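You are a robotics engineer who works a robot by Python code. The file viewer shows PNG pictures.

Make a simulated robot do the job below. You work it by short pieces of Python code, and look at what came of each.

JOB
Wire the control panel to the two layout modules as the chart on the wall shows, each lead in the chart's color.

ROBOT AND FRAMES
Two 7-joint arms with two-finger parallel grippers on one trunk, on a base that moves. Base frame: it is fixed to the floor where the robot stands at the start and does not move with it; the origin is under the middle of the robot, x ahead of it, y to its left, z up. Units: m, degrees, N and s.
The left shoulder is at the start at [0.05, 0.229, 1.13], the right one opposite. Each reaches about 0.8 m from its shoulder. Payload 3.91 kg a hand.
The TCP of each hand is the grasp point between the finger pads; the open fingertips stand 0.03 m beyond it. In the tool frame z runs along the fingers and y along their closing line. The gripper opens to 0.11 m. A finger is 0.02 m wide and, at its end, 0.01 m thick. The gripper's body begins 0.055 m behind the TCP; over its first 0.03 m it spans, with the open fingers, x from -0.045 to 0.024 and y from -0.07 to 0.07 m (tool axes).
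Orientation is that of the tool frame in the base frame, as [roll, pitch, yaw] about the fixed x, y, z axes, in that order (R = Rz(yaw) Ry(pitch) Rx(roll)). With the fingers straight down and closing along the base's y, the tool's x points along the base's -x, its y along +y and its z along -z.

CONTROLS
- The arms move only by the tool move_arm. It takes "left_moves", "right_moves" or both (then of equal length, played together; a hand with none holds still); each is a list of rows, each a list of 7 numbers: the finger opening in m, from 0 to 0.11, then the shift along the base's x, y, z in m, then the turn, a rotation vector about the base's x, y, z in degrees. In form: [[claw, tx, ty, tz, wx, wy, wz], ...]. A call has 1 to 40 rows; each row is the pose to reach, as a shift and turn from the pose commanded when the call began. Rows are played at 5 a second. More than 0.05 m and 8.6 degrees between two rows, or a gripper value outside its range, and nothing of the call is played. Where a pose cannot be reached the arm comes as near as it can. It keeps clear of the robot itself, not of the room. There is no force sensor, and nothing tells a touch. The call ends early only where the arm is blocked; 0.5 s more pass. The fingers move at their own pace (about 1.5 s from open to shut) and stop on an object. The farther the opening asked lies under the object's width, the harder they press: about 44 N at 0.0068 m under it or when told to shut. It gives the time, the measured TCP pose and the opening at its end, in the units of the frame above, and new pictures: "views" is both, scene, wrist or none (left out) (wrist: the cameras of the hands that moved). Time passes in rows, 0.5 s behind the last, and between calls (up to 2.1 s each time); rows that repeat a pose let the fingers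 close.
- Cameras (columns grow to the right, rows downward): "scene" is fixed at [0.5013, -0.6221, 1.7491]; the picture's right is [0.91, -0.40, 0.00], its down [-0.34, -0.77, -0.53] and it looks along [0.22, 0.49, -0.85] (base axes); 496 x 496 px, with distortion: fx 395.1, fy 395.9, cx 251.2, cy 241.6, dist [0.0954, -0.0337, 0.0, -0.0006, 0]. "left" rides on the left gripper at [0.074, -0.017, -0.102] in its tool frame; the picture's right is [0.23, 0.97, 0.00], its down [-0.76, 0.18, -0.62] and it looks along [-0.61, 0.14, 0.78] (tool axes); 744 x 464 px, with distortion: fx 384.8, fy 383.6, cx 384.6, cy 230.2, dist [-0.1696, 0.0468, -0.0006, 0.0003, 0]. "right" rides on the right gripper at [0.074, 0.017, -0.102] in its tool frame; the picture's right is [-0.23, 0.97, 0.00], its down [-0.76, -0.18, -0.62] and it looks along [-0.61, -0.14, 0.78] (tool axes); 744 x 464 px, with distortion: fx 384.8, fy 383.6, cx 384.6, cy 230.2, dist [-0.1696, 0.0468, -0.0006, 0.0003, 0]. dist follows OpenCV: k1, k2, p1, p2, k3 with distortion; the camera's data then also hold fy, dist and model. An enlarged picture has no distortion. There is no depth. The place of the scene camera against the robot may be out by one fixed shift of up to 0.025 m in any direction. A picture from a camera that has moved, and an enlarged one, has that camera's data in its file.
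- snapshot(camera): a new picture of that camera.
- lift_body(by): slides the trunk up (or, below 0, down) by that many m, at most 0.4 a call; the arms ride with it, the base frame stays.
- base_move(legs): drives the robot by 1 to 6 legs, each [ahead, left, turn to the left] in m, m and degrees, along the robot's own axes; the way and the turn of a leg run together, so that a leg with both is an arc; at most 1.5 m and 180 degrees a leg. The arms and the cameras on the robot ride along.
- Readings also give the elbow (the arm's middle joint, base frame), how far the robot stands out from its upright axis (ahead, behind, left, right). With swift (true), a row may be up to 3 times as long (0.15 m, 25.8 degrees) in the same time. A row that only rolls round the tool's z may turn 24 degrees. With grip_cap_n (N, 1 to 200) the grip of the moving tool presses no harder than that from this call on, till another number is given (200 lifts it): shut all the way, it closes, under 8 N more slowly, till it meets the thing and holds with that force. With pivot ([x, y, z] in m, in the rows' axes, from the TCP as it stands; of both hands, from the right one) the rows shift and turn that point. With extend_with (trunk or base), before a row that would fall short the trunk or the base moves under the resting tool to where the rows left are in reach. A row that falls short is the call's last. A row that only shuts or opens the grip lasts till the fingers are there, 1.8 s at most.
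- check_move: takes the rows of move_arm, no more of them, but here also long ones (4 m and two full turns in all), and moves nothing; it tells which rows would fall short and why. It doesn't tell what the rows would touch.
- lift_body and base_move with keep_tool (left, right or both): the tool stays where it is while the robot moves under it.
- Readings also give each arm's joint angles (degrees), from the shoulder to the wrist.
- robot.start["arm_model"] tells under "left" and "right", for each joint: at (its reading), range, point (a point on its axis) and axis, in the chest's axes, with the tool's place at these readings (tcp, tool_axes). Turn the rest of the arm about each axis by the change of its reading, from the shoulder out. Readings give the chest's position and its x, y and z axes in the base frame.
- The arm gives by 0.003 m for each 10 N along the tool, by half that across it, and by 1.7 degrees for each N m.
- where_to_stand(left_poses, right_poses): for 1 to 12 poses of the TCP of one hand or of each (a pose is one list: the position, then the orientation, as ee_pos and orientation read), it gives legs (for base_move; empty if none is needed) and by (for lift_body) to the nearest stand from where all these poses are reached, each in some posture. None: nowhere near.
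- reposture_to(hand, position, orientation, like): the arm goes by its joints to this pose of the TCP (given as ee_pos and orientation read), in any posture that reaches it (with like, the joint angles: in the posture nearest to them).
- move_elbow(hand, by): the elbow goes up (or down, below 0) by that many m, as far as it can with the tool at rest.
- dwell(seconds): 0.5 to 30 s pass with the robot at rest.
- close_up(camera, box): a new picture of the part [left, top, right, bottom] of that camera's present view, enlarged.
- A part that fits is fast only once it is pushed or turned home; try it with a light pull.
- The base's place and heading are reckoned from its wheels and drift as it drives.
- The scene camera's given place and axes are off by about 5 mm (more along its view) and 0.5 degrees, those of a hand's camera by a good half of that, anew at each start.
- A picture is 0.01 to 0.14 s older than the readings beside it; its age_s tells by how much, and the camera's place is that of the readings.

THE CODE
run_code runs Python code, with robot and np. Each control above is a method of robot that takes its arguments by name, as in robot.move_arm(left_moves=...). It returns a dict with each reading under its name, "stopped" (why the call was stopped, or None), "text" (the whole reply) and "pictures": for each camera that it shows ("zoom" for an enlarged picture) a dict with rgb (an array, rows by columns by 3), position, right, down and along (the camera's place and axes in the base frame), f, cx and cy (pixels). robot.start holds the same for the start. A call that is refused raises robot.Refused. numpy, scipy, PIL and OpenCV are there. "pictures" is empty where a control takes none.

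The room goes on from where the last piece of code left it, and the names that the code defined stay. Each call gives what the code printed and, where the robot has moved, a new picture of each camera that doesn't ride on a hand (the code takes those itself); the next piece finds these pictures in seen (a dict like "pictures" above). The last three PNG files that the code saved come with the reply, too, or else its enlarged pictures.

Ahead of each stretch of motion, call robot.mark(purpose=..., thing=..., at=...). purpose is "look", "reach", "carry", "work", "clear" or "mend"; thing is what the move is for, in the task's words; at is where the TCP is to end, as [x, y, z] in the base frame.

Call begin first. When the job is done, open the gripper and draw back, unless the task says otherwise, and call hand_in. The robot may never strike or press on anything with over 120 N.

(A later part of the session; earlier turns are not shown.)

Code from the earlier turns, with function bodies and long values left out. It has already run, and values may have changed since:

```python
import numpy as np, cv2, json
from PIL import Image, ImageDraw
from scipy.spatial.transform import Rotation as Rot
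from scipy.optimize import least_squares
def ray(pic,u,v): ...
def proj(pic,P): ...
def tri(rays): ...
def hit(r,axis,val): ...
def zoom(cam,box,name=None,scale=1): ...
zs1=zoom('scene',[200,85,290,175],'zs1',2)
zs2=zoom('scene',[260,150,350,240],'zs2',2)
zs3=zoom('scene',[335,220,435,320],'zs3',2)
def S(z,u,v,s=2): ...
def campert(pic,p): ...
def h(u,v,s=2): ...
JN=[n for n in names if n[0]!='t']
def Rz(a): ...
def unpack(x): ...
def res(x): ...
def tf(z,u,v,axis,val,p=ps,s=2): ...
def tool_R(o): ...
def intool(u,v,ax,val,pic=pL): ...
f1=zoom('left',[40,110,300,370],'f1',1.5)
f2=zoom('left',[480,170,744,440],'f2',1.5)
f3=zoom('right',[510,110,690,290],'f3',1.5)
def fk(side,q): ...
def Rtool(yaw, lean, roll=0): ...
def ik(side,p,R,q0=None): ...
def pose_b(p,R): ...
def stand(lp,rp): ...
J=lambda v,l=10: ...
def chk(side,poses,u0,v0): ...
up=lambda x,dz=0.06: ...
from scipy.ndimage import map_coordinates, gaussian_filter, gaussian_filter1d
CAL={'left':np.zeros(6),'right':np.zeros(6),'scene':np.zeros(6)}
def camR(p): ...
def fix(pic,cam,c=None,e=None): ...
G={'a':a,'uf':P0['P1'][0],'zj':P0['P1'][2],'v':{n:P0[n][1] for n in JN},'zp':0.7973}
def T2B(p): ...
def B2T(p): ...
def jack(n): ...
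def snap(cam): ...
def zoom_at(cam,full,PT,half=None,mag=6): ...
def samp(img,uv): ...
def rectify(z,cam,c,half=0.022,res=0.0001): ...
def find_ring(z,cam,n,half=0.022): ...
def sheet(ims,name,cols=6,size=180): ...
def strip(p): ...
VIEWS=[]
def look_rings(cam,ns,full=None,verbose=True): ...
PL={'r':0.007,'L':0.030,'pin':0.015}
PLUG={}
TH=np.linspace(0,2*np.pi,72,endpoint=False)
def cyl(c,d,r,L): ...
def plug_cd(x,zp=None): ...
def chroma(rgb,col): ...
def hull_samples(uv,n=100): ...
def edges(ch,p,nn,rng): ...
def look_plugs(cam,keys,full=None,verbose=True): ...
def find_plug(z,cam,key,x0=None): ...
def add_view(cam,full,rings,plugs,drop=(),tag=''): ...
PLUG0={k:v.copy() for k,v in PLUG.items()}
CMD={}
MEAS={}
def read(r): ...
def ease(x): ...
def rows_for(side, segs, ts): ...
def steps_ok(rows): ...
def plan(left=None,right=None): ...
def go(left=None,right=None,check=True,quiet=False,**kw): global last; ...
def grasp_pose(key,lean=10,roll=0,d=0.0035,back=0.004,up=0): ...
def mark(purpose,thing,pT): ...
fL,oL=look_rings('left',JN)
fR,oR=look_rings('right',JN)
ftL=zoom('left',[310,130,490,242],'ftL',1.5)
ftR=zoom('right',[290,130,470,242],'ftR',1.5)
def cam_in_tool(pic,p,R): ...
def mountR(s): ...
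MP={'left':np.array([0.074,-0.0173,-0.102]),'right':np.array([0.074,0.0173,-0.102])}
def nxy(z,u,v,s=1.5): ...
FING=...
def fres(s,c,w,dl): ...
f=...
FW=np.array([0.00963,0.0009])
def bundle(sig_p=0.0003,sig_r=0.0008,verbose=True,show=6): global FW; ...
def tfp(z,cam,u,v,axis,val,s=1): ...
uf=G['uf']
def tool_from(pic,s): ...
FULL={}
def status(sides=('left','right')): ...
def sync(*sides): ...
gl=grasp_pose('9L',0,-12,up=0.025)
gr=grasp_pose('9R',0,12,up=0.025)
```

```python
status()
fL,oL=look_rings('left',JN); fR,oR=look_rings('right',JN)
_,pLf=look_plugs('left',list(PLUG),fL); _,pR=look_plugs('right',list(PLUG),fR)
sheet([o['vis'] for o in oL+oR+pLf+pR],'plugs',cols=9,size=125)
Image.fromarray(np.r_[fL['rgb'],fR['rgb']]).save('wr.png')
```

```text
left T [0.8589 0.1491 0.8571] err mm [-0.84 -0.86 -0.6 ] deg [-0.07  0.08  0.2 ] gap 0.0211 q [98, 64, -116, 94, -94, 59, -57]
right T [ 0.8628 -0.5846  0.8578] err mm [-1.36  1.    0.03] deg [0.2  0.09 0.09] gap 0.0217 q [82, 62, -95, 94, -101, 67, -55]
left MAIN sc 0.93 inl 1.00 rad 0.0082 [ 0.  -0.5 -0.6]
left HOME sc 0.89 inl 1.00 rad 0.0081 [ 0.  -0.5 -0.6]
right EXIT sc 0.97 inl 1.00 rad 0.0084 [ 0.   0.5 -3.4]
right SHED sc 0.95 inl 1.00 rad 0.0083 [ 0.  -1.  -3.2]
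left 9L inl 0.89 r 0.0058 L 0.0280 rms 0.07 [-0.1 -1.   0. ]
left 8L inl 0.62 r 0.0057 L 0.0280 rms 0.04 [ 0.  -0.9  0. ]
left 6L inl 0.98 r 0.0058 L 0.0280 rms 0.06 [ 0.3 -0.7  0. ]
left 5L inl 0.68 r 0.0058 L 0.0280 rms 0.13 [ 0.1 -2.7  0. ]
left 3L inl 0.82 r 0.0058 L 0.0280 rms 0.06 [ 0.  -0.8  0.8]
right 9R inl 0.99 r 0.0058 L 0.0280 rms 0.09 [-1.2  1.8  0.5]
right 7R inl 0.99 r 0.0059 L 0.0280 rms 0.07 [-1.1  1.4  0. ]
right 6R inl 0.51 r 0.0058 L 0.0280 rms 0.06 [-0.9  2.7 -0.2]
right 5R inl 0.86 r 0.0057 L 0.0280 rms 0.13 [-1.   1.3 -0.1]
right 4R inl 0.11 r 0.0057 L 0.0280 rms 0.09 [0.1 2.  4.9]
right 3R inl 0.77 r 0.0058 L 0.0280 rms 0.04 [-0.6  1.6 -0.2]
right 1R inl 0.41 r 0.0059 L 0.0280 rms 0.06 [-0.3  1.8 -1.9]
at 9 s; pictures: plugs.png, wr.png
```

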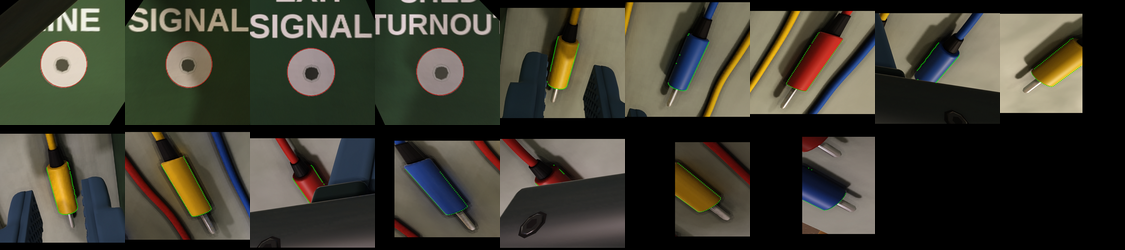

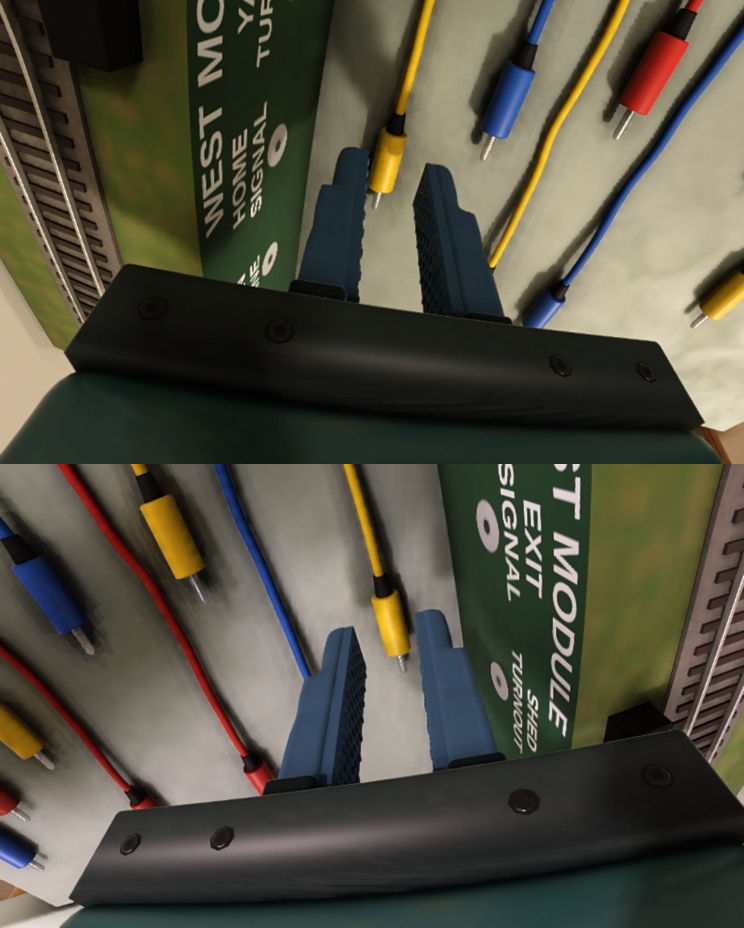

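```python
print(MEAS['left']['p']-CMD['left']['p'],MEAS['right']['p']-CMD['right']['p'])
# commanded poses of the earlier stops, in today's basis
def back(s,p_meas_err,rot_err,p,R): pass
ee_stand={'left':(np.array([0.853,0.1534,1.1768]),tool_R([180,0,-167.0])),'right':(np.array([0.7508,-0.1969,1.1506]),tool_R([179.9,0,-167.1]))}
ee_h9={'left':(np.array([0.788,0.3452,0.9471]),tool_R([-170.1,0.1,-76.6])),'right':(np.array([0.9647,-0.3667,0.9474]),tool_R([169.9,0.2,103.7]))}
errh={'left':([-0.86,1.11,-0.06],[0.18,0.07,-0.23]),'right':([0.4,-0.14,-0.73],[-0.2,-0.07,0.14])}
LOG={'left':[],'right':[]}
def vtool(V):
    R=V['R']@mountR(V['cam']).T; return V['pos']-R@MP[V['cam']],R
for s in LOG:
    Vs=[V for V in VIEWS if V['cam']==s]; c0=vtool(Vs[0]); c1=vtool(Vs[1])
    dp=T2B(errh[s][0])/1000; 
    # rotation offset is carried in the tool's axes
    dR=c1[1].T@Rot.from_rotvec(np.radians(T2B(errh[s][1]))).as_matrix()@c1[1]
    Vs[0]['cp'],Vs[0]['cR']=ee_stand[s][0]+dp,ee_stand[s][1]@dR; Vs[1]['cp'],Vs[1]['cR']=c1
    for V,ms in ((Vs[0],[ee_stand[s],c0]),(Vs[1],[ee_h9[s],c1])):
        for m in ms: LOG[s].append([V['cp'].copy(),V['cR'].copy(),m[0],m[1]])
def log_rest(s):
    LOG[s].append([CMD[s]['p'].copy(),CMD[s]['R'].copy(),MEAS[s]['p'],MEAS[s]['R']]); LOG[s].append([CMD[s]['p'].copy(),CMD[s]['R'].copy(),MEAS[s]['pc'],MEAS[s]['Rc']])
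def log_err(s): return np.array([m[2]-m[0] for m in LOG[s]]),np.array([Rot.from_matrix(m[1].T@m[3]).as_rotvec() for m in LOG[s]])
def rebase(s,dp,dr=np.zeros(3)):
    dR=Rot.from_rotvec(dr).as_matrix(); CMD[s]['p']=CMD[s]['p']+dp; CMD[s]['R']=CMD[s]['R']@dR
    for m in LOG[s]: m[0]=m[0]+dp; m[1]=m[1]@dR
    for V in VIEWS:
        if V['cam']==s:
            V['cp']=V['cp']+dp; V['cR']=V['cR']@dR; V['pos']=V['cp']+V['cR']@MP[s]; V['R']=V['cR']@mountR(s)
for s in LOG:
    log_rest(s); e,r=log_err(s); print(s,'\n',np.round(np.c_[e*1000,np.degrees(r)],2)); rebase(s,e.mean(0),r.mean(0))
def posed(pic,s):
    q=dict(pic); c=CMD[s]; q['position']=c['p']+c['R']@MP[s]; q['right'],q['down'],q['along']=(c['R']@mountR(s)).T; return q
def rawsnap(cam): return robot.snapshot(camera=cam)['pictures'][cam]
def snap(cam):
    p=rawsnap(cam); return p if cam=='scene' else posed(p,cam)
def zoom(cam,box,name=None,scale=1):
    p=robot.close_up(camera=cam,box=[int(b) for b in box])['pictures']['zoom']
    if name:
        im=Image.fromarray(p['rgb'])
        if scale!=1: im=im.resize((int(im.width*scale),int(im.height*scale)),Image.LANCZOS)
        im.save(name+'.png')
    return p if cam=='scene' else posed(p,cam)
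def status(sides=('left','right')):
    for s in sides:
        p,R=tool_from(rawsnap(s),s); c=CMD[s]; MEAS[s]['pc']=p; MEAS[s]['Rc']=R
        print(s,'cmd',B2T(c['p']),'err mm',np.round(B2T((p+MEAS[s]['p'])/2-c['p'])*1000,1),'deg',np.round(B2T(np.degrees(Rot.from_matrix(R@c['R'].T).as_rotvec())),1),'gap',MEAS[s]['g'],'q',[int(x) for x in MEAS[s]['q']])
def add_view(cam,full,rings,plugs,drop=(),tag=''):
    ob=[(o['n'],o['xy']) for o in rings if o['sc']>0.7 and o['inl']>0.8 and o['n'] not in drop]
    ob+=[(o['key'],o['xy']) for o in plugs if o['inl']>0.85 and o['key'] not in drop and o['key'] in PLUG]
    c=CMD[cam]
    VIEWS.append(dict(cam=cam,cp=c['p'].copy(),cR=c['R'].copy(),pos=c['p']+c['R']@MP[cam],R=c['R']@mountR(cam),ob=ob,tag=tag)); return [o[0] for o in ob]
def bundle(sig_p=0.0003,sig_r=0.001,verbose=True,show=6):
    global FW
    for s_ in LOG: rebase(s_,np.zeros(3),log_err(s_)[1].mean(0))
    pk=sorted({n for V in VIEWS for n,_ in V['ob'] if n not in JN}); cams=['left','right','scene']; o0=48
    x0=np.r_[CAL['left'],CAL['right'],CAL['scene'],G['a'],G['uf'],G['zj'],G['zp'],[G['v'][n] for n in JN],FW,np.zeros(6),np.ravel([PLUG0[k][:2] for k in pk]),np.ravel([V.get('e',np.zeros(6)) for V in VIEWS])]
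    idx={n:i for i,n in enumerate(JN+pk)}; le={s_:log_err(s_)[0] for s_ in LOG}
    pre=[(np.array([idx[n] for n,_ in V['ob']]),np.array([o for _,o in V['ob']]),np.array([1.3 if n in JN else 2.0 for n,_ in V['ob']])) for V in VIEWS]
    def res(x,parts=False):
        aa,uf,zj,zp=x[18:22]; P=np.r_[np.c_[np.full(18,uf),x[22:40],np.full(18,zj)],np.c_[x[o0:o0+2*len(pk)].reshape(-1,2),np.full(len(pk),zp)]]@Rz(aa).T
        E=x[o0+2*len(pk):].reshape(-1,6); r=[]; out=[]; off={'left':x[42:45],'right':x[45:48],'scene':0}
        for V,e,(ii,xy,sg) in zip(VIEWS,E,pre):
            c=x[6*cams.index(V['cam']):][:6]+e; R2=V['R']@cv2.Rodrigues(c[3:])[0]; Q=(P[ii]-V['pos']-off[V['cam']]-V['R']@c[:3])@R2
            d=Q[:,:2]/Q[:,2:]-xy; s=sg*np.hypot(0.00015,0.00005/Q[:,2]); r.append((d/s[:,None]).ravel()); out.append(d*Q[:,2:]*1000)
            r.append(np.r_[e[:3]/sig_p,e[3:]/sig_r]*(1 if V['cam']!='scene' else 50))
        r+=[x[0:3]/0.003,x[3:6]/0.005,x[6:9]/0.003,x[9:12]/0.005,x[12:15]/0.015,x[15:18]/0.015]
        r+=[fres('left',x[:6],*x[40:42])/0.0003,fres('right',x[6:12],*x[40:42])/0.0003]
        for s_ in le: r.append((off[s_]-le[s_].mean(0))/np.hypot(0.0003,0.0008/np.sqrt(len(le[s_]))))
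        for gI in (range(0,5),range(5,14),range(14,18)): r.append(np.diff(x[22:40][list(gI)],2)/0.00005)
        if parts: return out,E
        return np.concatenate(r)
    s=least_squares(res,x0,x_scale=0.001,loss='soft_l1',f_scale=2,max_nfev=30); x=s.x
    for i,c in enumerate(cams): CAL[c]=x[6*i:6*i+6].copy()
    G.update(a=x[18],uf=x[19],zj=x[20],zp=x[21]); G['v']=dict(zip(JN,x[22:40])); FW=x[40:42].copy()
    for i,k in enumerate(pk): PLUG0[k][:2]=x[o0+2*i:o0+2+2*i]
    sd=np.sqrt(np.diag(np.linalg.pinv(s.jac.T@s.jac))); out,E=res(x,True)
    rebase('left',x[42:45]); rebase('right',x[45:48])
    if verbose:
        for c in cams[:2]: print(c,np.round(CAL[c][:3]*1000,2),np.round(np.degrees(CAL[c][3:]),2),'reading mean',np.round(log_err(c)[0].mean(0)*1000,2))
        print('a %.3f uf %.4f zj %.4f zp %.4f  dz %.4f'%(np.degrees(G['a']),G['uf'],G['zj'],G['zp'],G['zj']-G['zp']),'sd',np.round(sd[19:22]*1000,2),'P spacing %.3f'%((G['v']['P1']-G['v']['P9'])/8*1000))
        for V,o,e in list(zip(VIEWS,out,E))[-show:]: print(V['cam'],V['tag'],len(o),'rms %.2f max %.2f'%(np.sqrt((o**2).mean()),np.abs(o).max()),np.round(e[:3]*1000,2),np.round(np.degrees(e[3:]),3))
    for V,e in zip(VIEWS,E): V['e']=e
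print(add_view('left',fL,oL,pLf,tag='h9b')); print(add_view('right',fR,oR,pR,drop=('5R',),tag='h9b'))
bundle(show=7)
for k in PLUG: PLUG[k][:2]=PLUG0[k][:2]
_,pLf=look_plugs('left',['9L']); _,pR=look_plugs('right',['9R'])
```

```text
[ 0.0017 -0.0024 -0.0017] [0.0003 0.0002 0.0001]
left 
 [[ 1.1  -0.88  0.06  0.07  0.14 -0.26]
 [-0.54 -1.13  1.01  0.08  0.1  -0.29]
 [ 1.45 -1.16 -1.07 -0.03  0.06 -0.12]
 [ 0.    0.    0.    0.    0.    0.  ]
 [ 1.66 -2.38 -1.74  0.    0.06 -0.22]
 [-0.62 -1.03 -0.6  -0.08  0.03 -0.21]]
right 
 [[-0.42  0.04  0.73  0.07  0.17  0.17]
 [-0.67  1.27  1.17  0.05  0.12  0.14]
 [ 0.45  2.36 -0.1  -0.03  0.   -0.03]
 [ 0.    0.    0.    0.    0.    0.  ]
 [ 0.35  0.17  0.06 -0.1   0.32 -0.04]
 [-1.56  0.65  0.03  0.09  0.21 -0.04]]
['MAIN', 'HOME', '9L', '6L']
['EXIT', 'SHED', '9R', '7R']
left [-2.28 -2.61 -1.77] [-0.26 -0.26  0.07] reading mean [ 0.    0.19 -0.09]
right [-1.62 -2.41  2.63] [-0.01 -0.04 -0.18] reading mean [-0.   -0.19  0.08]
a 13.454 uf 0.9084 zj 0.8429 zp 0.8073  dz 0.0356 sd [0.45 0.7  0.67] P spacing 31.950
right stand 15 rms 0.06 max 0.16 [-0.   -0.13 -0.03] [ 0.006 -0.027  0.064]
left stand 18 rms 0.06 max 0.28 [ 0.01  0.06 -0.25] [-0.01   0.027 -0.072]
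scene start 32 rms 0.09 max 0.34 [0. 0. 0.] [ 0.  0. -0.]
left h9 8 rms 0.03 max 0.09 [-0.26 -0.16  0.07] [ 0.011 -0.067  0.063]
right h9 8 rms 0.03 max 0.09 [ 0.06 -0.42  0.15] [ 0.026  0.046 -0.015]
left h9b 4 rms 0.02 max 0.05 [ 0.23 -0.02  0.02] [-0.002  0.026  0.012]
right h9b 4 rms 0.04 max 0.07 [ 0.07  0.31 -0.21] [-0.012 -0.001 -0.034]
left 9L inl 0.90 r 0.0058 L 0.0280 rms 0.08 [0.3 0.1 0. ]
right 9R inl 0.99 r 0.0058 L 0.0280 rms 0.09 [0.1 0.4 0.4]
at 9 s; pictures: 173_zoom.png, 175_zoom.png
```

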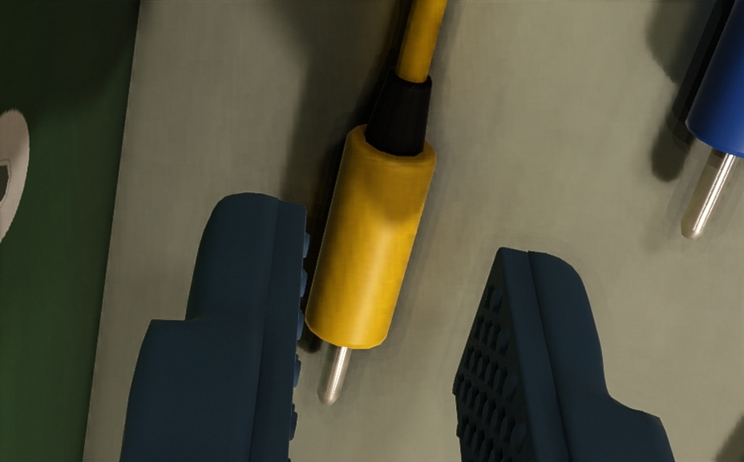

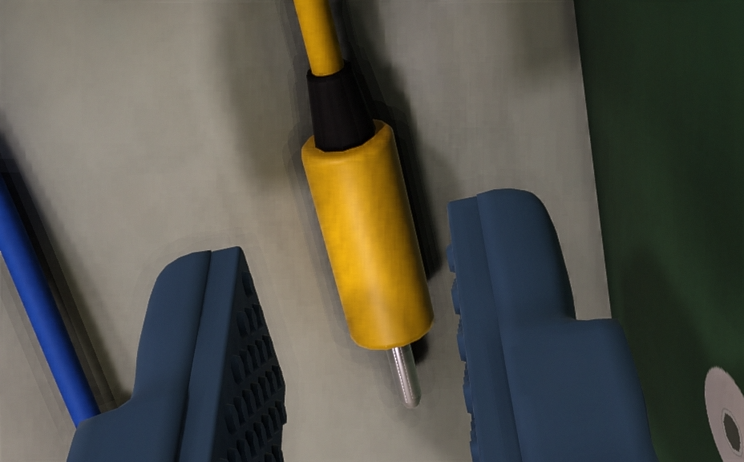

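```python
PLUG['9L']=pLf[0]['x'].copy(); PLUG['9R']=pR[0]['x'].copy()
gl=grasp_pose('9L',0,-12,d=0.0034); gr=grasp_pose('9R',0,12,d=0.0034)
go(left=[(*gl,0.018,0,1.2),(None,None,0.0,1.4,1.6),(None,None,None,1.6,1.8)],right=[(*gr,0.018,0,1.2),(None,None,0.0,1.4,1.6),(None,None,None,1.6,1.8)])
zl=zoom('left',[324,130,448,207]); zr=zoom('right',[324,130,448,207])
Image.fromarray(np.r_[zl['rgb'],zr['rgb']]).save('held.png')
```

```text
rows 9 t 10.8 chest [0.403, -0.1405, 1.1321]
left cmd [0.8659 0.1493 0.8333] err mm [ 0.3 -0.7  0.9] deg [-0.2  0.   0.2] gap 0.0104 q [94, 62, -117, 91, -94, 56, -58]
right cmd [ 0.8701 -0.5836  0.8333] err mm [ 0.2 -1.3  0.9] deg [ 0.3  0.  -0.2] gap 0.0102 q [79, 60, -96, 91, -102, 64, -56]
at 11 s; pictures: scene, held.png
```

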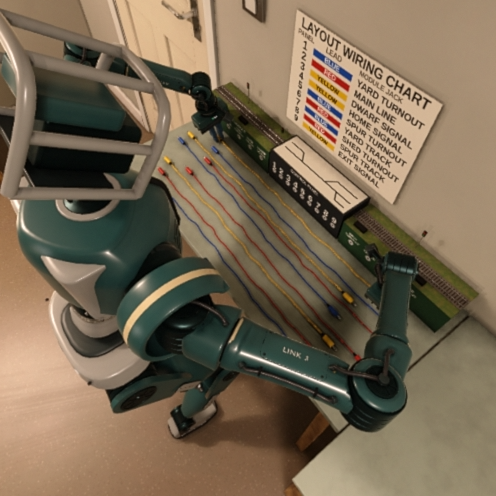

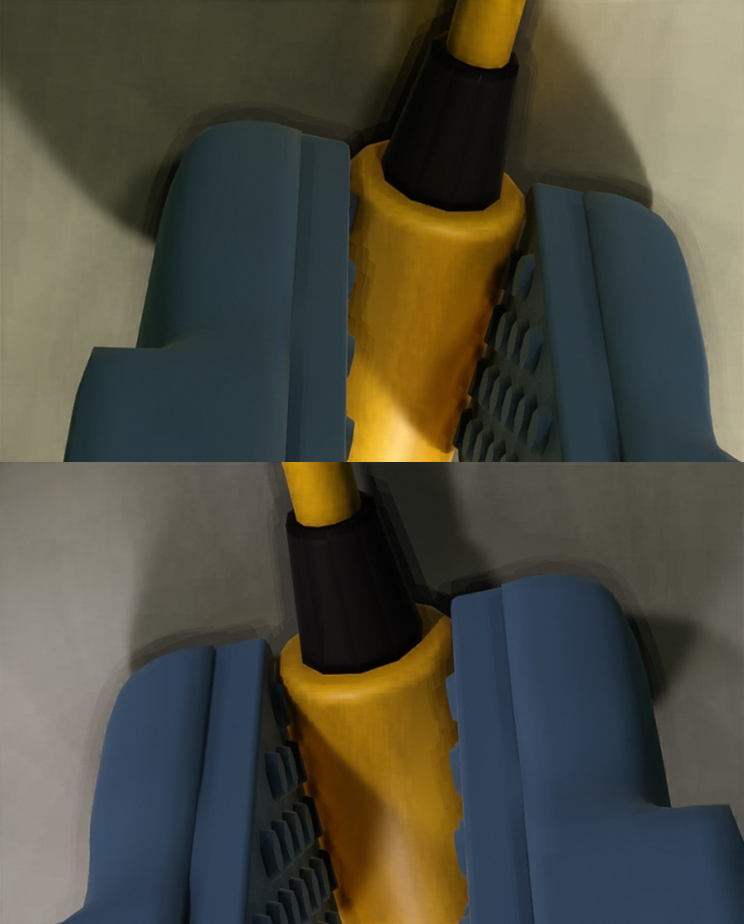

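```python
fL,oL=look_rings('left',JN); fR,oR=look_rings('right',JN)
_,pLf=look_plugs('left',['8L','6L','5L','7L','4L'],fL); _,pR=look_plugs('right',['7R','5R','8R','3R'],fR)
HB=[314,135,462,227]
zl=zoom('left',[324,165,448,242]); zr=zoom('right',[324,165,448,242])
Image.fromarray(np.r_[zl['rgb'],zr['rgb']]).save('held.png')
z8=zoom_at('left',fL,plug_cd(PLUG['8L'])[0]+[0,0.005,0],mag=5); z6=zoom_at('left',fL,plug_cd(PLUG['6L'])[0]+[0,0.005,0],mag=4)
Image.fromarray(np.r_[z8['rgb'],z6['rgb']]).save('free.png')
```

```text
left MAIN sc 0.37 inl 0.00 rad 0.0085 [     0.  -21290.2 -24394.7]
left HOME sc 0.88 inl 1.00 rad 0.0080 [ 0.  -0.3 -0.1]
right EXIT sc 0.91 inl 1.00 rad 0.0081 [ 0.   0.5 -0.3]
right SHED sc 0.88 inl 1.00 rad 0.0080 [0.  1.4 0.6]
left 8L inl 0.64 r 0.0058 L 0.0280 rms 0.05 [ 0.3 -0.1  0. ]
left 6L inl 0.88 r 0.0058 L 0.0280 rms 0.07 [ 0.6  0.1 -0. ]
right 7R inl 0.98 r 0.0058 L 0.0280 rms 0.05 [ 0.5 -0.1 -0. ]
right 8R inl 0.20 r 0.0059 L 0.0280 rms 0.13 [ 5.5 10.3 -0.9]
at 11 s; pictures: held.png, free.png
```

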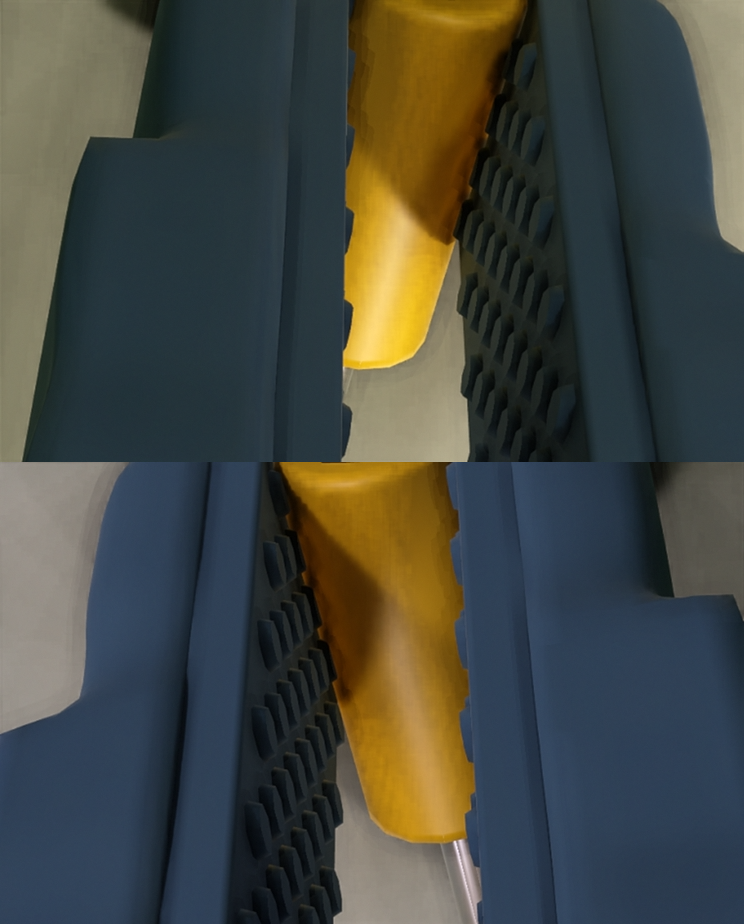

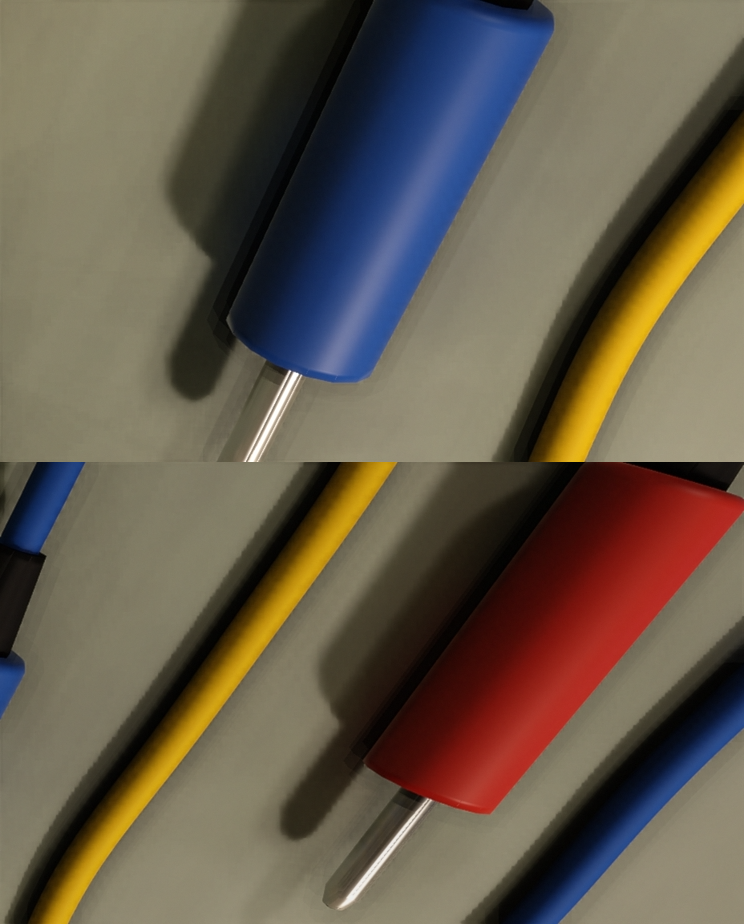

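```python
def handT(s,c=None):
    c=CMD[s] if c is None else c; return B2T(c['p']),Rz(-G['a'])@c['R']
def camTool(s):
    M=mountR(s); return MP[s]+M@CAL[s][:3], M@cv2.Rodrigues(CAL[s][3:].copy())[0]
def pnp(s,rings,plugs=(),sp=0.0004,sr=0.0015,verbose=True):
    # true pose of the tool (table axes) from known rings and resting plugs, near the commanded one
    p0,R0_=handT(s); cp,cR=camTool(s); P=[];xy=[];sg=[]
    for o in rings:
        if o['sc']>0.7 and o['inl']>0.8: P.append(jack(o['n'])); xy.append(o['xy']); sg.append(0.0001)
    for o in plugs:
        if o['inl']>0.85: P.append(plug_cd(PLUG[o['key']])[0]); xy.append(o['xy']); sg.append(0.0002)
    if not P: return p0,R0_
    P,xy,sg=np.array(P),np.array(xy),np.array(sg)
    def res(x):
        R=cv2.Rodrigues(x[3:].copy())[0]@R0_; Q=(P-(p0+x[:3]+R@cp))@(R@cR)
        return np.r_[((Q[:,:2]/Q[:,2:]-xy)*Q[:,2:]/sg[:,None]).ravel(),x[:3]/sp,x[3:]/sr]
    f=least_squares(res,np.zeros(6),x_scale=0.001,loss='soft_l1',f_scale=2); x=f.x
    if verbose: print(s,'pnp n',len(P),'shift mm',np.round(x[:3]*1000,2),'deg',np.round(np.degrees(x[3:]),2),'res',np.round(np.abs(f.fun[:-6]).max(),1))
    return p0+x[:3],cv2.Rodrigues(x[3:].copy())[0]@R0_
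def toolpic(z,s):
    q=dict(z); q['position'],R=camTool(s); q['right'],q['down'],q['along']=R.T; return q
HELD={}
def cyl2(F,d,r,L):
    e1=np.array([0,1.,0]); e1=e1-d*(e1@d); e1/=np.linalg.norm(e1); e2=np.cross(d,e1)
    ring=r*(np.outer(np.cos(TH),e1)+np.outer(np.sin(TH),e2)); return np.r_[F+ring,F-d*L+ring]
def heldFd(x): return x[:3],np.array([-np.cos(x[3])*np.cos(x[4]),np.sin(x[4]),np.sin(x[3])*np.cos(x[4])])
def fit_held(s,col,x0,sig=(0.003,0.0005,0.0002,0.005,0.01),verbose=True):
    z=zoom(s,[311,138,459,230]); zt=toolpic(z,s); ch=gaussian_filter(chroma(z['rgb'],col),1.0); x=np.array(x0,float); ppm=z['f']/0.15
    if col=='blue':
        f_=z['rgb'].astype(np.float32); ch=gaussian_filter((f_[...,2]-f_[...,1])/(f_.sum(2)+40),1.0)
    sil=lambda x:proj(zt,cyl2(*heldFd(x),0.00588,PL['L']))
    sgn=1 if s=='left' else -1
    for rng in (0.0025,0.0012,0.0006):
        uv=sil(x); p,nn=hull_samples(uv,260); F,d=heldFd(x); a0,a1=proj(zt,[F-d*PL['L'],F]); ax=(a1-a0)/np.linalg.norm(a1-a0); tt=(p-a0)@ax/np.linalg.norm(a1-a0)
        # leave out what the fingers and the strain relief hide
        g=MEAS[s]['g']/2+0.0001; mask=np.zeros(z['rgb'].shape[:2],np.uint8)
        near=proj(zt,[[xx,-sgn*yy,zz] for xx in (-.0105,.0105) for yy in (g,g+.01) for zz in (-0.03,.0305)]); cv2.fillConvexPoly(mask,cv2.convexHull(near.astype(np.int32)),1)
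        far=proj(zt,[[xx,sgn*yy,zz] for xx in (-.0105,.0105) for yy in (g-0.0003,g+.01) for zz in (-0.03,.0305)]); cv2.fillConvexPoly(mask,cv2.convexHull(far.astype(np.int32)),1)
        cone=proj(zt,cyl2(F-d*PL['L'],d,0.0042,0.012)); cv2.fillConvexPoly(mask,cv2.convexHull(cone.astype(np.int32)),1)
        mask=cv2.dilate(mask,np.ones((5,5),np.uint8)); keep=np.nan_to_num(samp(mask.astype(float),p),nan=1)<0.1
        p,nn=p[keep],nn[keep]; e,ok=edges(ch,p,nn,rng*ppm); front=(tt[keep]>0.5); w=np.where(front,1,0.3)[ok]
        f=least_squares(lambda y:np.r_[((nn[ok]@sil(y).T).max(1)-(nn[ok]*e[ok]).sum(1))/2.0*w,(y-x0)/np.array(sig)],x,loss='cauchy',f_scale=max(1,rng*ppm/8),x_scale=[.001,.001,.001,.03,.03]); x=f.x
    vis=z['rgb'].copy(); cv2.polylines(vis,[(cv2.convexHull(sil(x).astype(np.float32))*16).astype(np.int32)],True,(255,255,255),1,cv2.LINE_AA,4)
    for q in e[ok]: cv2.circle(vis,(int(q[0]*16),int(q[1]*16)),24,(0,255,0),-1,cv2.LINE_AA,4)
    if verbose: print(s,'held: front',np.round(x[:3]*1000,2),'pitch,yaw',np.round(np.degrees(x[3:]),2),'prior',np.round(np.array(x0[:3])*1000,2),'n',ok.sum(),'rms px %.1f'%(2*np.median(np.abs(f.fun[:-5]))*1.48))
    return x,vis,z
def held_prior(s,key,pose):
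    p,R=pose; c,d=plug_cd(PLUG[key]); F=R.T@(c+d*PL['L']/2-p); dd=R.T@d
    # the pads centre the plug; it stays on the table while they do
    n=R.T@np.array([0,0,1.]); F=F+np.array([0,-F[1],F[1]*n[1]/n[2]])
    return np.r_[F,np.arcsin(dd[2]),0.]
vs=[]
for s,key,rg,pg in (('left','9L',oL,pLf),('right','9R',oR,pR)):
    pose=pnp(s,rg,pg,sp=0.0007,sr=0.003); x,vis,z=fit_held(s,'yellow',held_prior(s,key,pose)); HELD[s]=dict(key=key,x=x,ref=z['rgb']); vs.append(vis[:,150:600])
Image.fromarray(np.concatenate(vs,1)).save('held.png')
tip=tfp(z6,'left',333,440,2,G['zp']); print('pin tip from centre',tip-plug_cd(pLf[1]['x'])[0])
```

```text
left pnp n 2 shift mm [-0.23 -0.07  0.61] deg [-0.03  0.01  0.04] res 0.2
left held: front [-18.06  -0.21  27.24] pitch,yaw [ 0.01 -0.39] prior [-18.08   0.    27.21] n 30 rms px 0.3
right pnp n 3 shift mm [-0.37 -0.13  0.52] deg [ 0.14  0.02 -0.21] res 0.6
right held: front [-18.44   0.06  27.11] pitch,yaw [-0.05  0.02] prior [-17.92   0.    27.08] n 35 rms px 0.6
pin tip from centre [0.     0.0273 0.    ]
at 11 s; pictures: held.png
```

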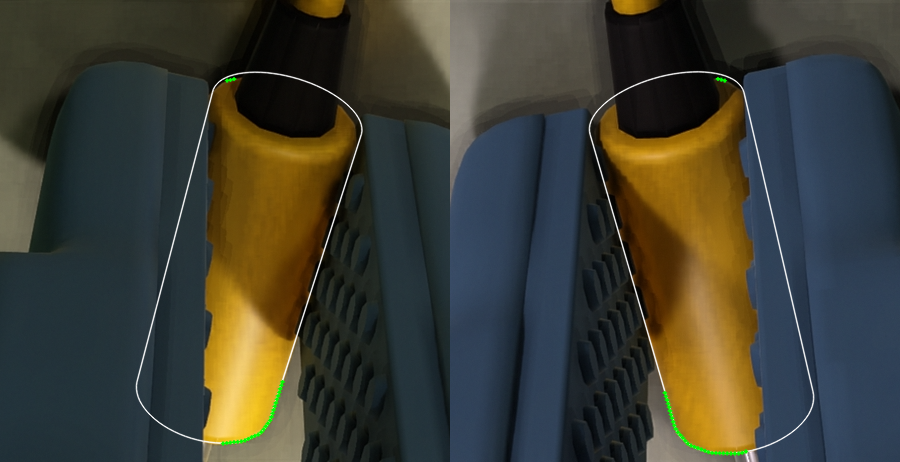

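```python
PL['pin']=0.014
def ins_pose(s,n,gap,dv=0,dz=0):
    F,d=heldFd(HELD[s]['x']); R=Rtool(0,np.degrees(HELD[s]['x'][3]))
    dd=R@d; R=Rot.from_euler('z',-np.arctan2(dd[1],dd[0])).as_matrix()@R
    return jack(n)+[-gap,dv,dz]-R@(F+d*PL['pin']),R
print(Rtool(0,10)@heldFd(np.array([0,0,0,np.radians(10),0]))[1], (Rtool(0,10).T@[1,0,0]))
def carry_segs(s,pose,T,hz=0.03,umid=0.845,lift=0.05):
    p0,R0_=handT(s); p1=p0+[0,0,lift]; p1[0]=min(p0[0],umid) 
    p2=np.array([min(umid,pose[0][0]),pose[0][1],pose[0][2]+hz])
    return [(p1,None,None,0,1.2),(p2,pose[1],None,0.6,T-0.7),(pose[0],None,None,T-1.5,T)]
pl_=ins_pose('left','DWARF',0.007); pr_=ins_pose('right','P3',0.007); print(pl_[0],pr_[0])
rows=plan(carry_segs('left',pl_,5.2),carry_segs('right',pr_,5.2)); print(len(rows['left']))
print(robot.check_move(left_moves=rows['left'],right_moves=rows['right'])['text'])
```

```text
[ 1.  0. -0.] [-0.9848  0.      0.1736]
[ 0.8693 -0.0321  0.8701] [ 0.869  -0.1611  0.87  ]
26
every row is in reach
at 11 s; pictures: scene
```

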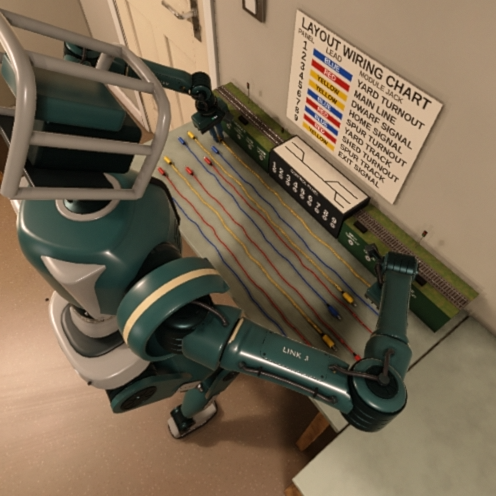

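```python
pr_=ins_pose('right','P3',0.015,dv=-0.05,dz=0.005)
mark('carry','yellow lead to DWARF SIGNAL and panel jack 3',ins_pose('left','DWARF',-0.014)[0])
go(left=carry_segs('left',pl_,5.0),right=carry_segs('right',pr_,5.0))
```

```text
rows 25 t 16.1 chest [0.4037, -0.1404, 1.1327]
left cmd [ 0.8693 -0.0321  0.8701] err mm [ 1.5 -0.7  1.5] deg [-0.3  0.   0.3] gap 0.0104 q [95, 37, -111, 88, -84, 71, -130]
right cmd [ 0.861  -0.2111  0.875 ] err mm [ 0.7 -0.8 -0.3] deg [ 0.  -0.2 -0. ] gap 0.0102 q [85, 5, -95, 70, -92, 82, -114]
at 16 s; pictures: scene
```

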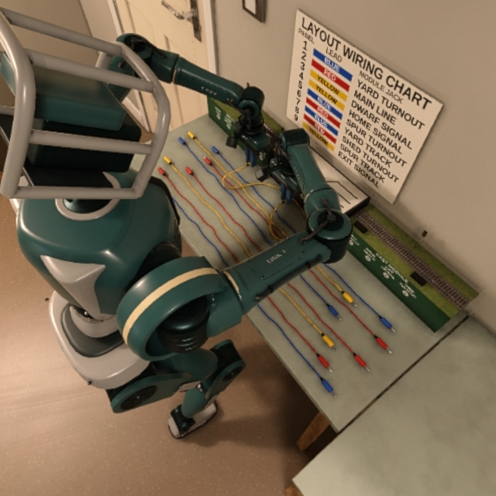

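```python
status(); log_rest('left'); log_rest('right')
fL,oL=look_rings('left',JN); fR,oR=look_rings('right',JN)
Image.fromarray(np.r_[fL['rgb'],fR['rgb']]).save('wr.png')
vs=[]
for s in ('left','right'):
    x,vis,z=fit_held(s,'yellow',HELD[s]['x']); vs.append(vis[:,150:600])
zl=zoom('left',[311,170,459,262]); zr=zoom('right',[311,170,459,262])
Image.fromarray(np.r_[np.concatenate(vs,1),np.concatenate([zl['rgb'][:,150:600],zr['rgb'][:,150:600]],1)]).save('held.png')
sheet([o['vis'] for o in oL+oR],'rings',cols=9,size=120)
```

```text
left cmd [ 0.8693 -0.0321  0.8701] err mm [ 1.5 -0.7  1.5] deg [-0.3  0.   0.3] gap 0.0104 q [95, 37, -111, 88, -84, 71, -130]
right cmd [ 0.861  -0.2111  0.875 ] err mm [ 0.7 -0.8 -0.3] deg [ 0.  -0.2 -0. ] gap 0.0102 q [85, 5, -95, 70, -92, 82, -114]
left HOME sc 0.91 inl 1.00 rad 0.0081 [0.  0.7 0.3]
left YTURN sc 0.92 inl 1.00 rad 0.0081 [ 0.   1.  -0.3]
left YTRACK sc 0.91 inl 1.00 rad 0.0081 [ 0.  1. -1.]
left DWARF sc 0.41 inl 0.34 rad 0.0081 [ 0.   0.7 -1.6]
left P1 sc 0.92 inl 1.00 rad 0.0082 [ 0.   0.  -2.4]
left P2 sc 0.94 inl 1.00 rad 0.0082 [ 0.  -0.5 -2.7]
left P3 sc 0.94 inl 1.00 rad 0.0082 [ 0.  -1.  -3.1]
left P4 sc 0.94 inl 1.00 rad 0.0082 [ 0.  -1.6 -3.5]
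right P1 sc 0.91 inl 1.00 rad 0.0081 [ 0.   1.3 -0.8]
right P2 sc 0.93 inl 1.00 rad 0.0081 [ 0.   1.1 -0.8]
right P3 sc 0.93 inl 1.00 rad 0.0081 [ 0.   0.9 -0.7]
right P4 sc 0.47 inl 0.28 rad 0.0082 [ 0.   0.7 -0.7]
right P5 sc 0.58 inl 0.58 rad 0.0081 [ 0.   0.6 -0.7]
right P6 sc 0.41 inl 0.21 rad 0.0096 [0.  4.8 3.5]
right P7 sc 0.90 inl 1.00 rad 0.0081 [ 0.   0.3 -0.7]
right P8 sc 0.93 inl 1.00 rad 0.0081 [ 0.   0.2 -0.6]
right P9 sc 0.93 inl 1.00 rad 0.0081 [ 0.   0.1 -0.6]
right STURN sc 0.93 inl 1.00 rad 0.0081 [ 0.  -0.1 -0.6]
left held: front [-17.93  -0.05  27.27] pitch,yaw [ 0.06 -0.63] prior [-18.06  -0.21  27.24] n 31 rms px 0.6
right held: front [-18.35  -0.16  27.14] pitch,yaw [-0.01  0.2 ] prior [-18.44   0.06  27.11] n 34 rms px 0.9
at 16 s; pictures: wr.png, held.png, rings.png
```

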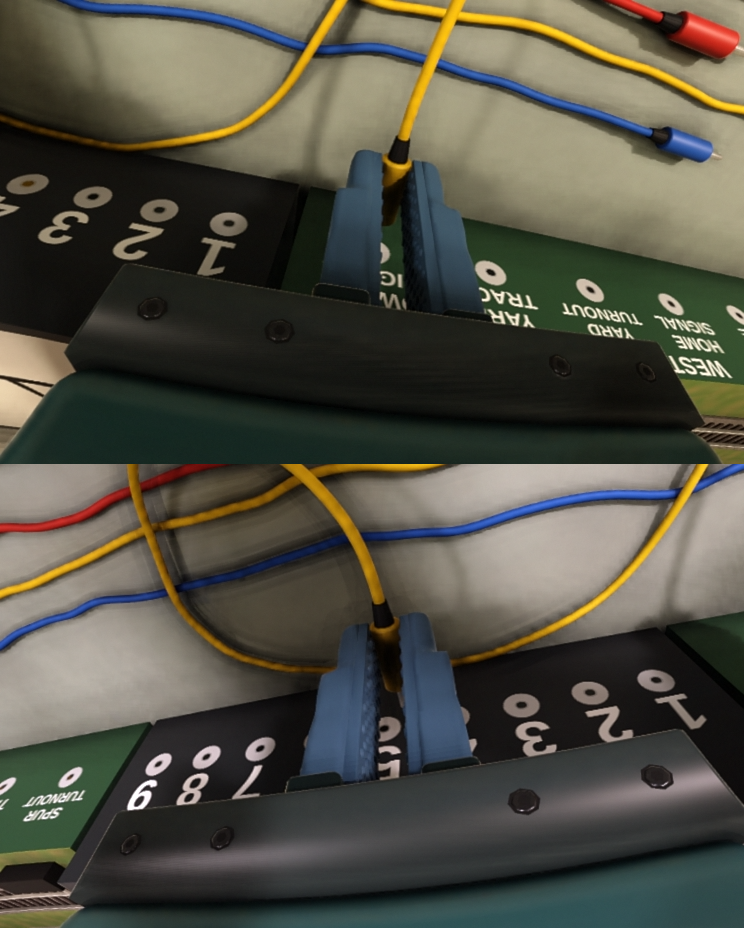

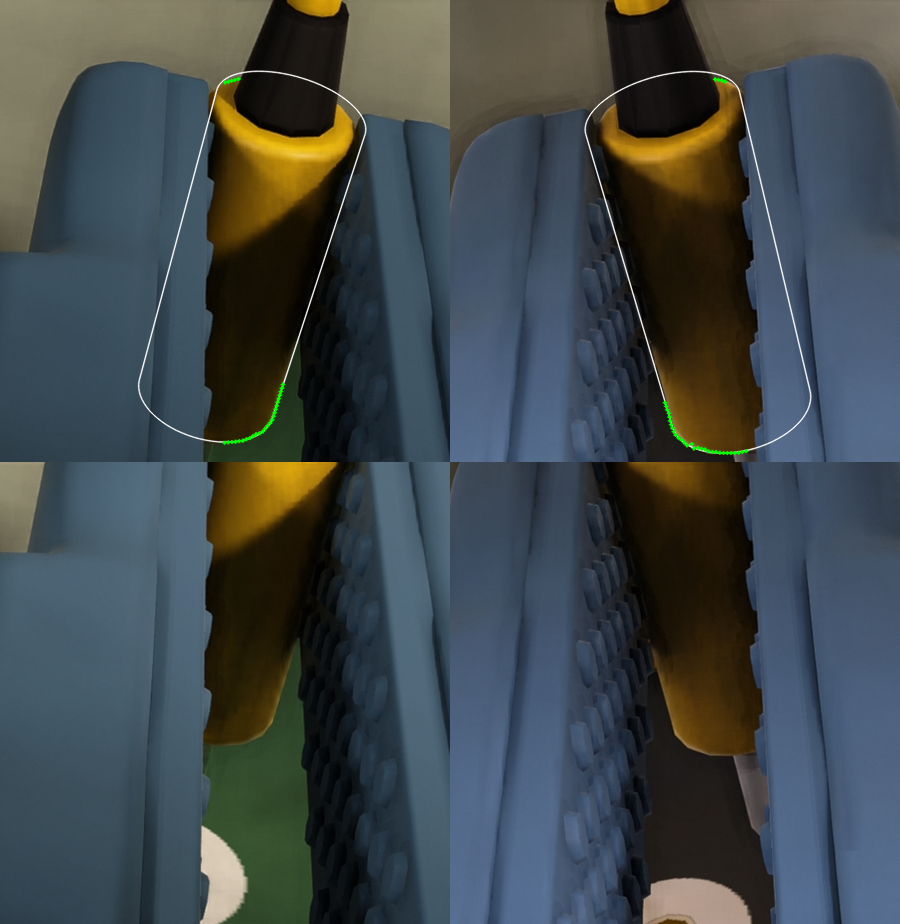

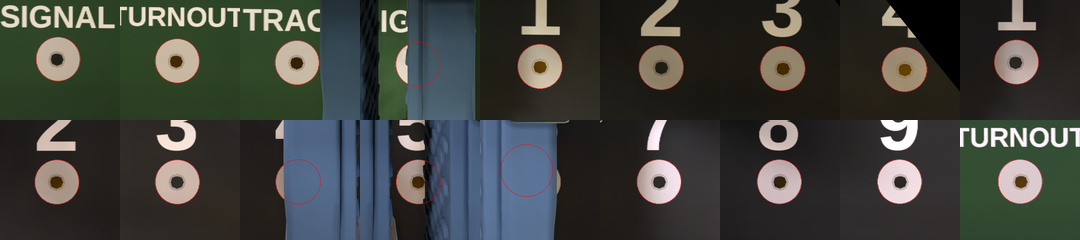

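```python
def meanR(*Rs): return Rot.from_matrix(np.array(Rs)).mean().as_matrix()
# attach readings to the stored views (two readings for each rest)
for s in LOG:
    Vs=[V for V in VIEWS if V['cam']==s]
    for i,V in enumerate(Vs): V['rp']=(LOG[s][2*i][2]+LOG[s][2*i+1][2])/2; V['rR']=meanR(LOG[s][2*i][3],LOG[s][2*i+1][3])
def est(s,w=0.5):
    m=MEAS[s]; return (1-w)*CMD[s]['p']+w*(m['p']+m['pc'])/2, meanR(m['R'],m['Rc'])
def handT(s):
    p,R=est(s); return B2T(p),Rz(-G['a'])@R
def cmdT(s): return B2T(CMD[s]['p']),Rz(-G['a'])@CMD[s]['R']
def posed(pic,s):
    q=dict(pic); p,R=est(s); q['position']=p+R@MP[s]; q['right'],q['down'],q['along']=(R@mountR(s)).T; return q
def rebase(s,dp,dr=np.zeros(3)):
    dR=Rot.from_rotvec(dr).as_matrix(); CMD[s]['p']=CMD[s]['p']+dp; CMD[s]['R']=CMD[s]['R']@dR
    for m in LOG[s]: m[0]=m[0]+dp; m[1]=m[1]@dR
    for V in VIEWS:
        if V['cam']==s:
            V['cp']=V['cp']+dp; V['pos']=(V['cp']+V['rp'])/2+V['rR']@MP[s]; V['R']=V['rR']@mountR(s)
def add_view(cam,full,rings,plugs,drop=(),tag=''):
    ob=[(o['n'],o['xy']) for o in rings if o['sc']>0.7 and o['inl']>0.8 and o['n'] not in drop]
    ob+=[(o['key'],o['xy']) for o in plugs if o['inl']>0.85 and o['key'] not in drop and o['key'] in PLUG]
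    rp,rR=est(cam,1); VIEWS.append(dict(cam=cam,cp=CMD[cam]['p'].copy(),rp=rp,rR=rR,ob=ob,tag=tag)); rebase(cam,np.zeros(3)); return [o[0] for o in ob]
def bundle(sig_p=0.0005,sig_r=0.0008,verbose=True,show=6,spacing=True):
    global FW
    for s_ in LOG: e_,r_=log_err(s_); rebase(s_,e_.mean(0),r_.mean(0))
    pk=sorted({n for V in VIEWS for n,_ in V['ob'] if n not in JN}); cams=['left','right','scene']; o0=42
    x0=np.r_[CAL['left'],CAL['right'],CAL['scene'],G['a'],G['uf'],G['zj'],G['zp'],[G['v'][n] for n in JN],FW,np.ravel([PLUG0[k][:2] for k in pk]),np.ravel([V.get('e',np.zeros(6)) for V in VIEWS])]
    idx={n:i for i,n in enumerate(JN+pk)}
    pre=[(np.array([idx[n] for n,_ in V['ob']]),np.array([o for _,o in V['ob']]),np.array([1.0 if n in JN else 2.0 for n,_ in V['ob']])) for V in VIEWS]
    def res(x,parts=False):
        aa,uf,zj,zp=x[18:22]; P=np.r_[np.c_[np.full(18,uf),x[22:40],np.full(18,zj)],np.c_[x[o0:o0+2*len(pk)].reshape(-1,2),np.full(len(pk),zp)]]@Rz(aa).T
        E=x[o0+2*len(pk):].reshape(-1,6); r=[]; out=[]
        for V,e,(ii,xy,sg) in zip(VIEWS,E,pre):
            c=x[6*cams.index(V['cam']):][:6]+e; R2=V['R']@cv2.Rodrigues(c[3:])[0]; Q=(P[ii]-V['pos']-V['R']@c[:3])@R2
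            d=Q[:,:2]/Q[:,2:]-xy; s=sg*np.hypot(0.00015,0.00005/Q[:,2]); r.append((d/s[:,None]).ravel()); out.append(d*Q[:,2:]*1000)
            r.append(np.r_[e[:3]/sig_p,e[3:]/sig_r]*(1 if V['cam']!='scene' else 50))
        r+=[x[0:3]/0.003,x[3:6]/0.005,x[6:9]/0.003,x[9:12]/0.005,x[12:15]/0.015,x[15:18]/0.015]
        r+=[fres('left',x[:6],*x[40:42])/0.0003,fres('right',x[6:12],*x[40:42])/0.0003]
        for gI in (range(0,5),range(5,14),range(14,18)): r.append(np.diff(x[22:40][list(gI)],2)/0.00003)
        if spacing: r.append([((x[27]-x[35])/8-0.032)/0.00002])
        if parts: return out,E
        return np.concatenate(r)
    s=least_squares(res,x0,x_scale=0.001,loss='soft_l1',f_scale=2,max_nfev=30); x=s.x
    for i,c in enumerate(cams): CAL[c]=x[6*i:6*i+6].copy()
    G.update(a=x[18],uf=x[19],zj=x[20],zp=x[21]); G['v']=dict(zip(JN,x[22:40])); FW=x[40:42].copy()
    for i,k in enumerate(pk): PLUG0[k][:2]=x[o0+2*i:o0+2+2*i]
    cov=np.linalg.pinv(s.jac.T@s.jac); sd=np.sqrt(np.diag(cov)); out,E=res(x,True)
    if verbose:
        for c in cams[:2]: print(c,np.round(CAL[c][:3]*1000,2),np.round(np.degrees(CAL[c][3:]),2))
        v=G['v']; print('a %.3f uf %.4f zj %.4f zp %.4f  dz %.5f +- %.2f'%(np.degrees(G['a']),G['uf'],G['zj'],G['zp'],G['zj']-G['zp'],1000*np.sqrt(cov[20,20]+cov[21,21]-2*cov[20,21])),'sd',np.round(sd[19:22]*1000,2),'spacing %.3f %.3f %.3f'%((v['MAIN']-v['DWARF'])*250,(v['P1']-v['P9'])*125,(v['STURN']-v['SHED'])/3*1000))
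        for V,o,e in list(zip(VIEWS,out,E))[-show:]: print(V['cam'],V['tag'],len(o),'rms %.2f max %.2f'%(np.sqrt((o**2).mean()),np.abs(o).max()),np.round(e[:3]*1000,2),np.round(np.degrees(e[3:]),3))
    for V,e in zip(VIEWS,E): V['e']=e
print(add_view('left',fL,oL,[],tag='DWARF')); print(add_view('right',fR,oR,[],tag='wait'))
CAL_old={k:v.copy() for k,v in CAL.items()}; G_old=dict(G)
bundle(show=0+9,spacing=False); bundle(show=2)
```

```text
['HOME', 'YTURN', 'YTRACK', 'P1', 'P2', 'P3', 'P4']
['P1', 'P2', 'P3', 'P7', 'P8', 'P9', 'STURN']
left [-2.28 -2.68 -1.34] [-0.27 -0.26  0.09]
right [-1.68 -2.46  2.8 ] [-0.03 -0.01 -0.17]
a 13.463 uf 0.9086 zj 0.8425 zp 0.8067  dz 0.03575 +- 0.21 sd [0.31 0.6  0.61] spacing 58.027 31.988 61.992
right stand 15 rms 0.05 max 0.16 [ 0.05 -0.43 -0.23] [ 0.003  0.038 -0.016]
left stand 18 rms 0.06 max 0.29 [ 0.04  0.03 -0.13] [-0.015  0.018  0.001]
scene start 32 rms 0.09 max 0.39 [0. 0. 0.] [ 0.  0. -0.]
left h9 8 rms 0.02 max 0.06 [-0.19 -0.37 -0.02] [ 0.007 -0.004  0.016]
right h9 8 rms 0.02 max 0.06 [ 0.02 -0.38  0.03] [ 0.013 -0.008  0.001]
left h9b 4 rms 0.03 max 0.06 [ 0.16  0.33 -0.05] [-0.009  0.009  0.005]
right h9b 4 rms 0.03 max 0.06 [ 0.4   0.27 -0.18] [-0.005 -0.002  0.002]
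left DWARF 7 rms 0.01 max 0.02 [-0.07 -0.16  0.12] [ 0.012 -0.029 -0.016]
right wait 7 rms 0.01 max 0.01 [-0.1   0.08  0.08] [-0.002 -0.015  0.019]
left [-2.27 -2.67 -1.28] [-0.27 -0.26  0.09]
right [-1.67 -2.46  2.87] [-0.03 -0.01 -0.17]
a 13.463 uf 0.9086 zj 0.8424 zp 0.8066  dz 0.03575 +- 0.21 sd [0.29 0.52 0.52] spacing 58.040 31.996 62.006
left DWARF 7 rms 0.01 max 0.03 [-0.04 -0.18  0.14] [ 0.012 -0.028 -0.016]
right wait 7 rms 0.01 max 0.01 [-0.1   0.06  0.08] [-0.001 -0.015  0.019]
at 16 s; pictures: none, as the robot has not moved
```

```python
for k in PLUG:
    if k[0]!='9': PLUG[k][:2]=PLUG0[k][:2]
fS=snap('scene'); z=zoom_at('scene',fS,jack('DWARF')-[0.02,0,0],mag=6)
im=cv2.resize(z['rgb'],None,fx=2,fy=2,interpolation=cv2.INTER_CUBIC); Image.fromarray(im).save('sc.png')
for s,rg in (('left',oL),('right',oR)):
    x0=HELD[s]['x'].copy(); x0[1]=0; x0[4]=0; x0[2]=0.0275
    x,vis,_=fit_held(s,'yellow',x0,sig=(0.003,0.0003,0.0001,0.002,0.003)); HELD[s]['x']=x
    p,R=pnp(s,rg,sp=0.0007,sr=0.001); F,d=heldFd(x); tip=p+R@(F+d*PL['pin']); print(s,'tip - jack',np.round((tip-jack('DWARF' if s=='left' else 'P3'))*1000,2),'dir',R@d)
    print(proj(fix(z,'scene'),T2B(tip))*2)
```

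```text
left held: front [-18.06  -0.02  27.51] pitch,yaw [ 0.02 -0.01] prior [-18.06   0.    27.5 ] n 30 rms px 0.4
left pnp n 7 shift mm [-0.05 -0.13 -0.24] deg [-0.03  0.   -0.  ] res 0.2
left tip - jack [-6.4  -0.37  0.83] dir [ 0.9999  0.0121 -0.0014]
[[542.1566 466.7599]]
right held: front [-18.6   -0.21  27.5 ] pitch,yaw [-0.05  0.  ] prior [-18.44   0.    27.5 ] n 34 rms px 0.9
right pnp n 7 shift mm [ 0.06 -0.16 -0.02] deg [ 0.   -0.   -0.02] res 0.2
right tip - jack [-14.57 -51.07   4.99] dir [ 1.     -0.0013  0.0028]
[[970.4874 900.0201]]
at 16 s; pictures: sc.png
```

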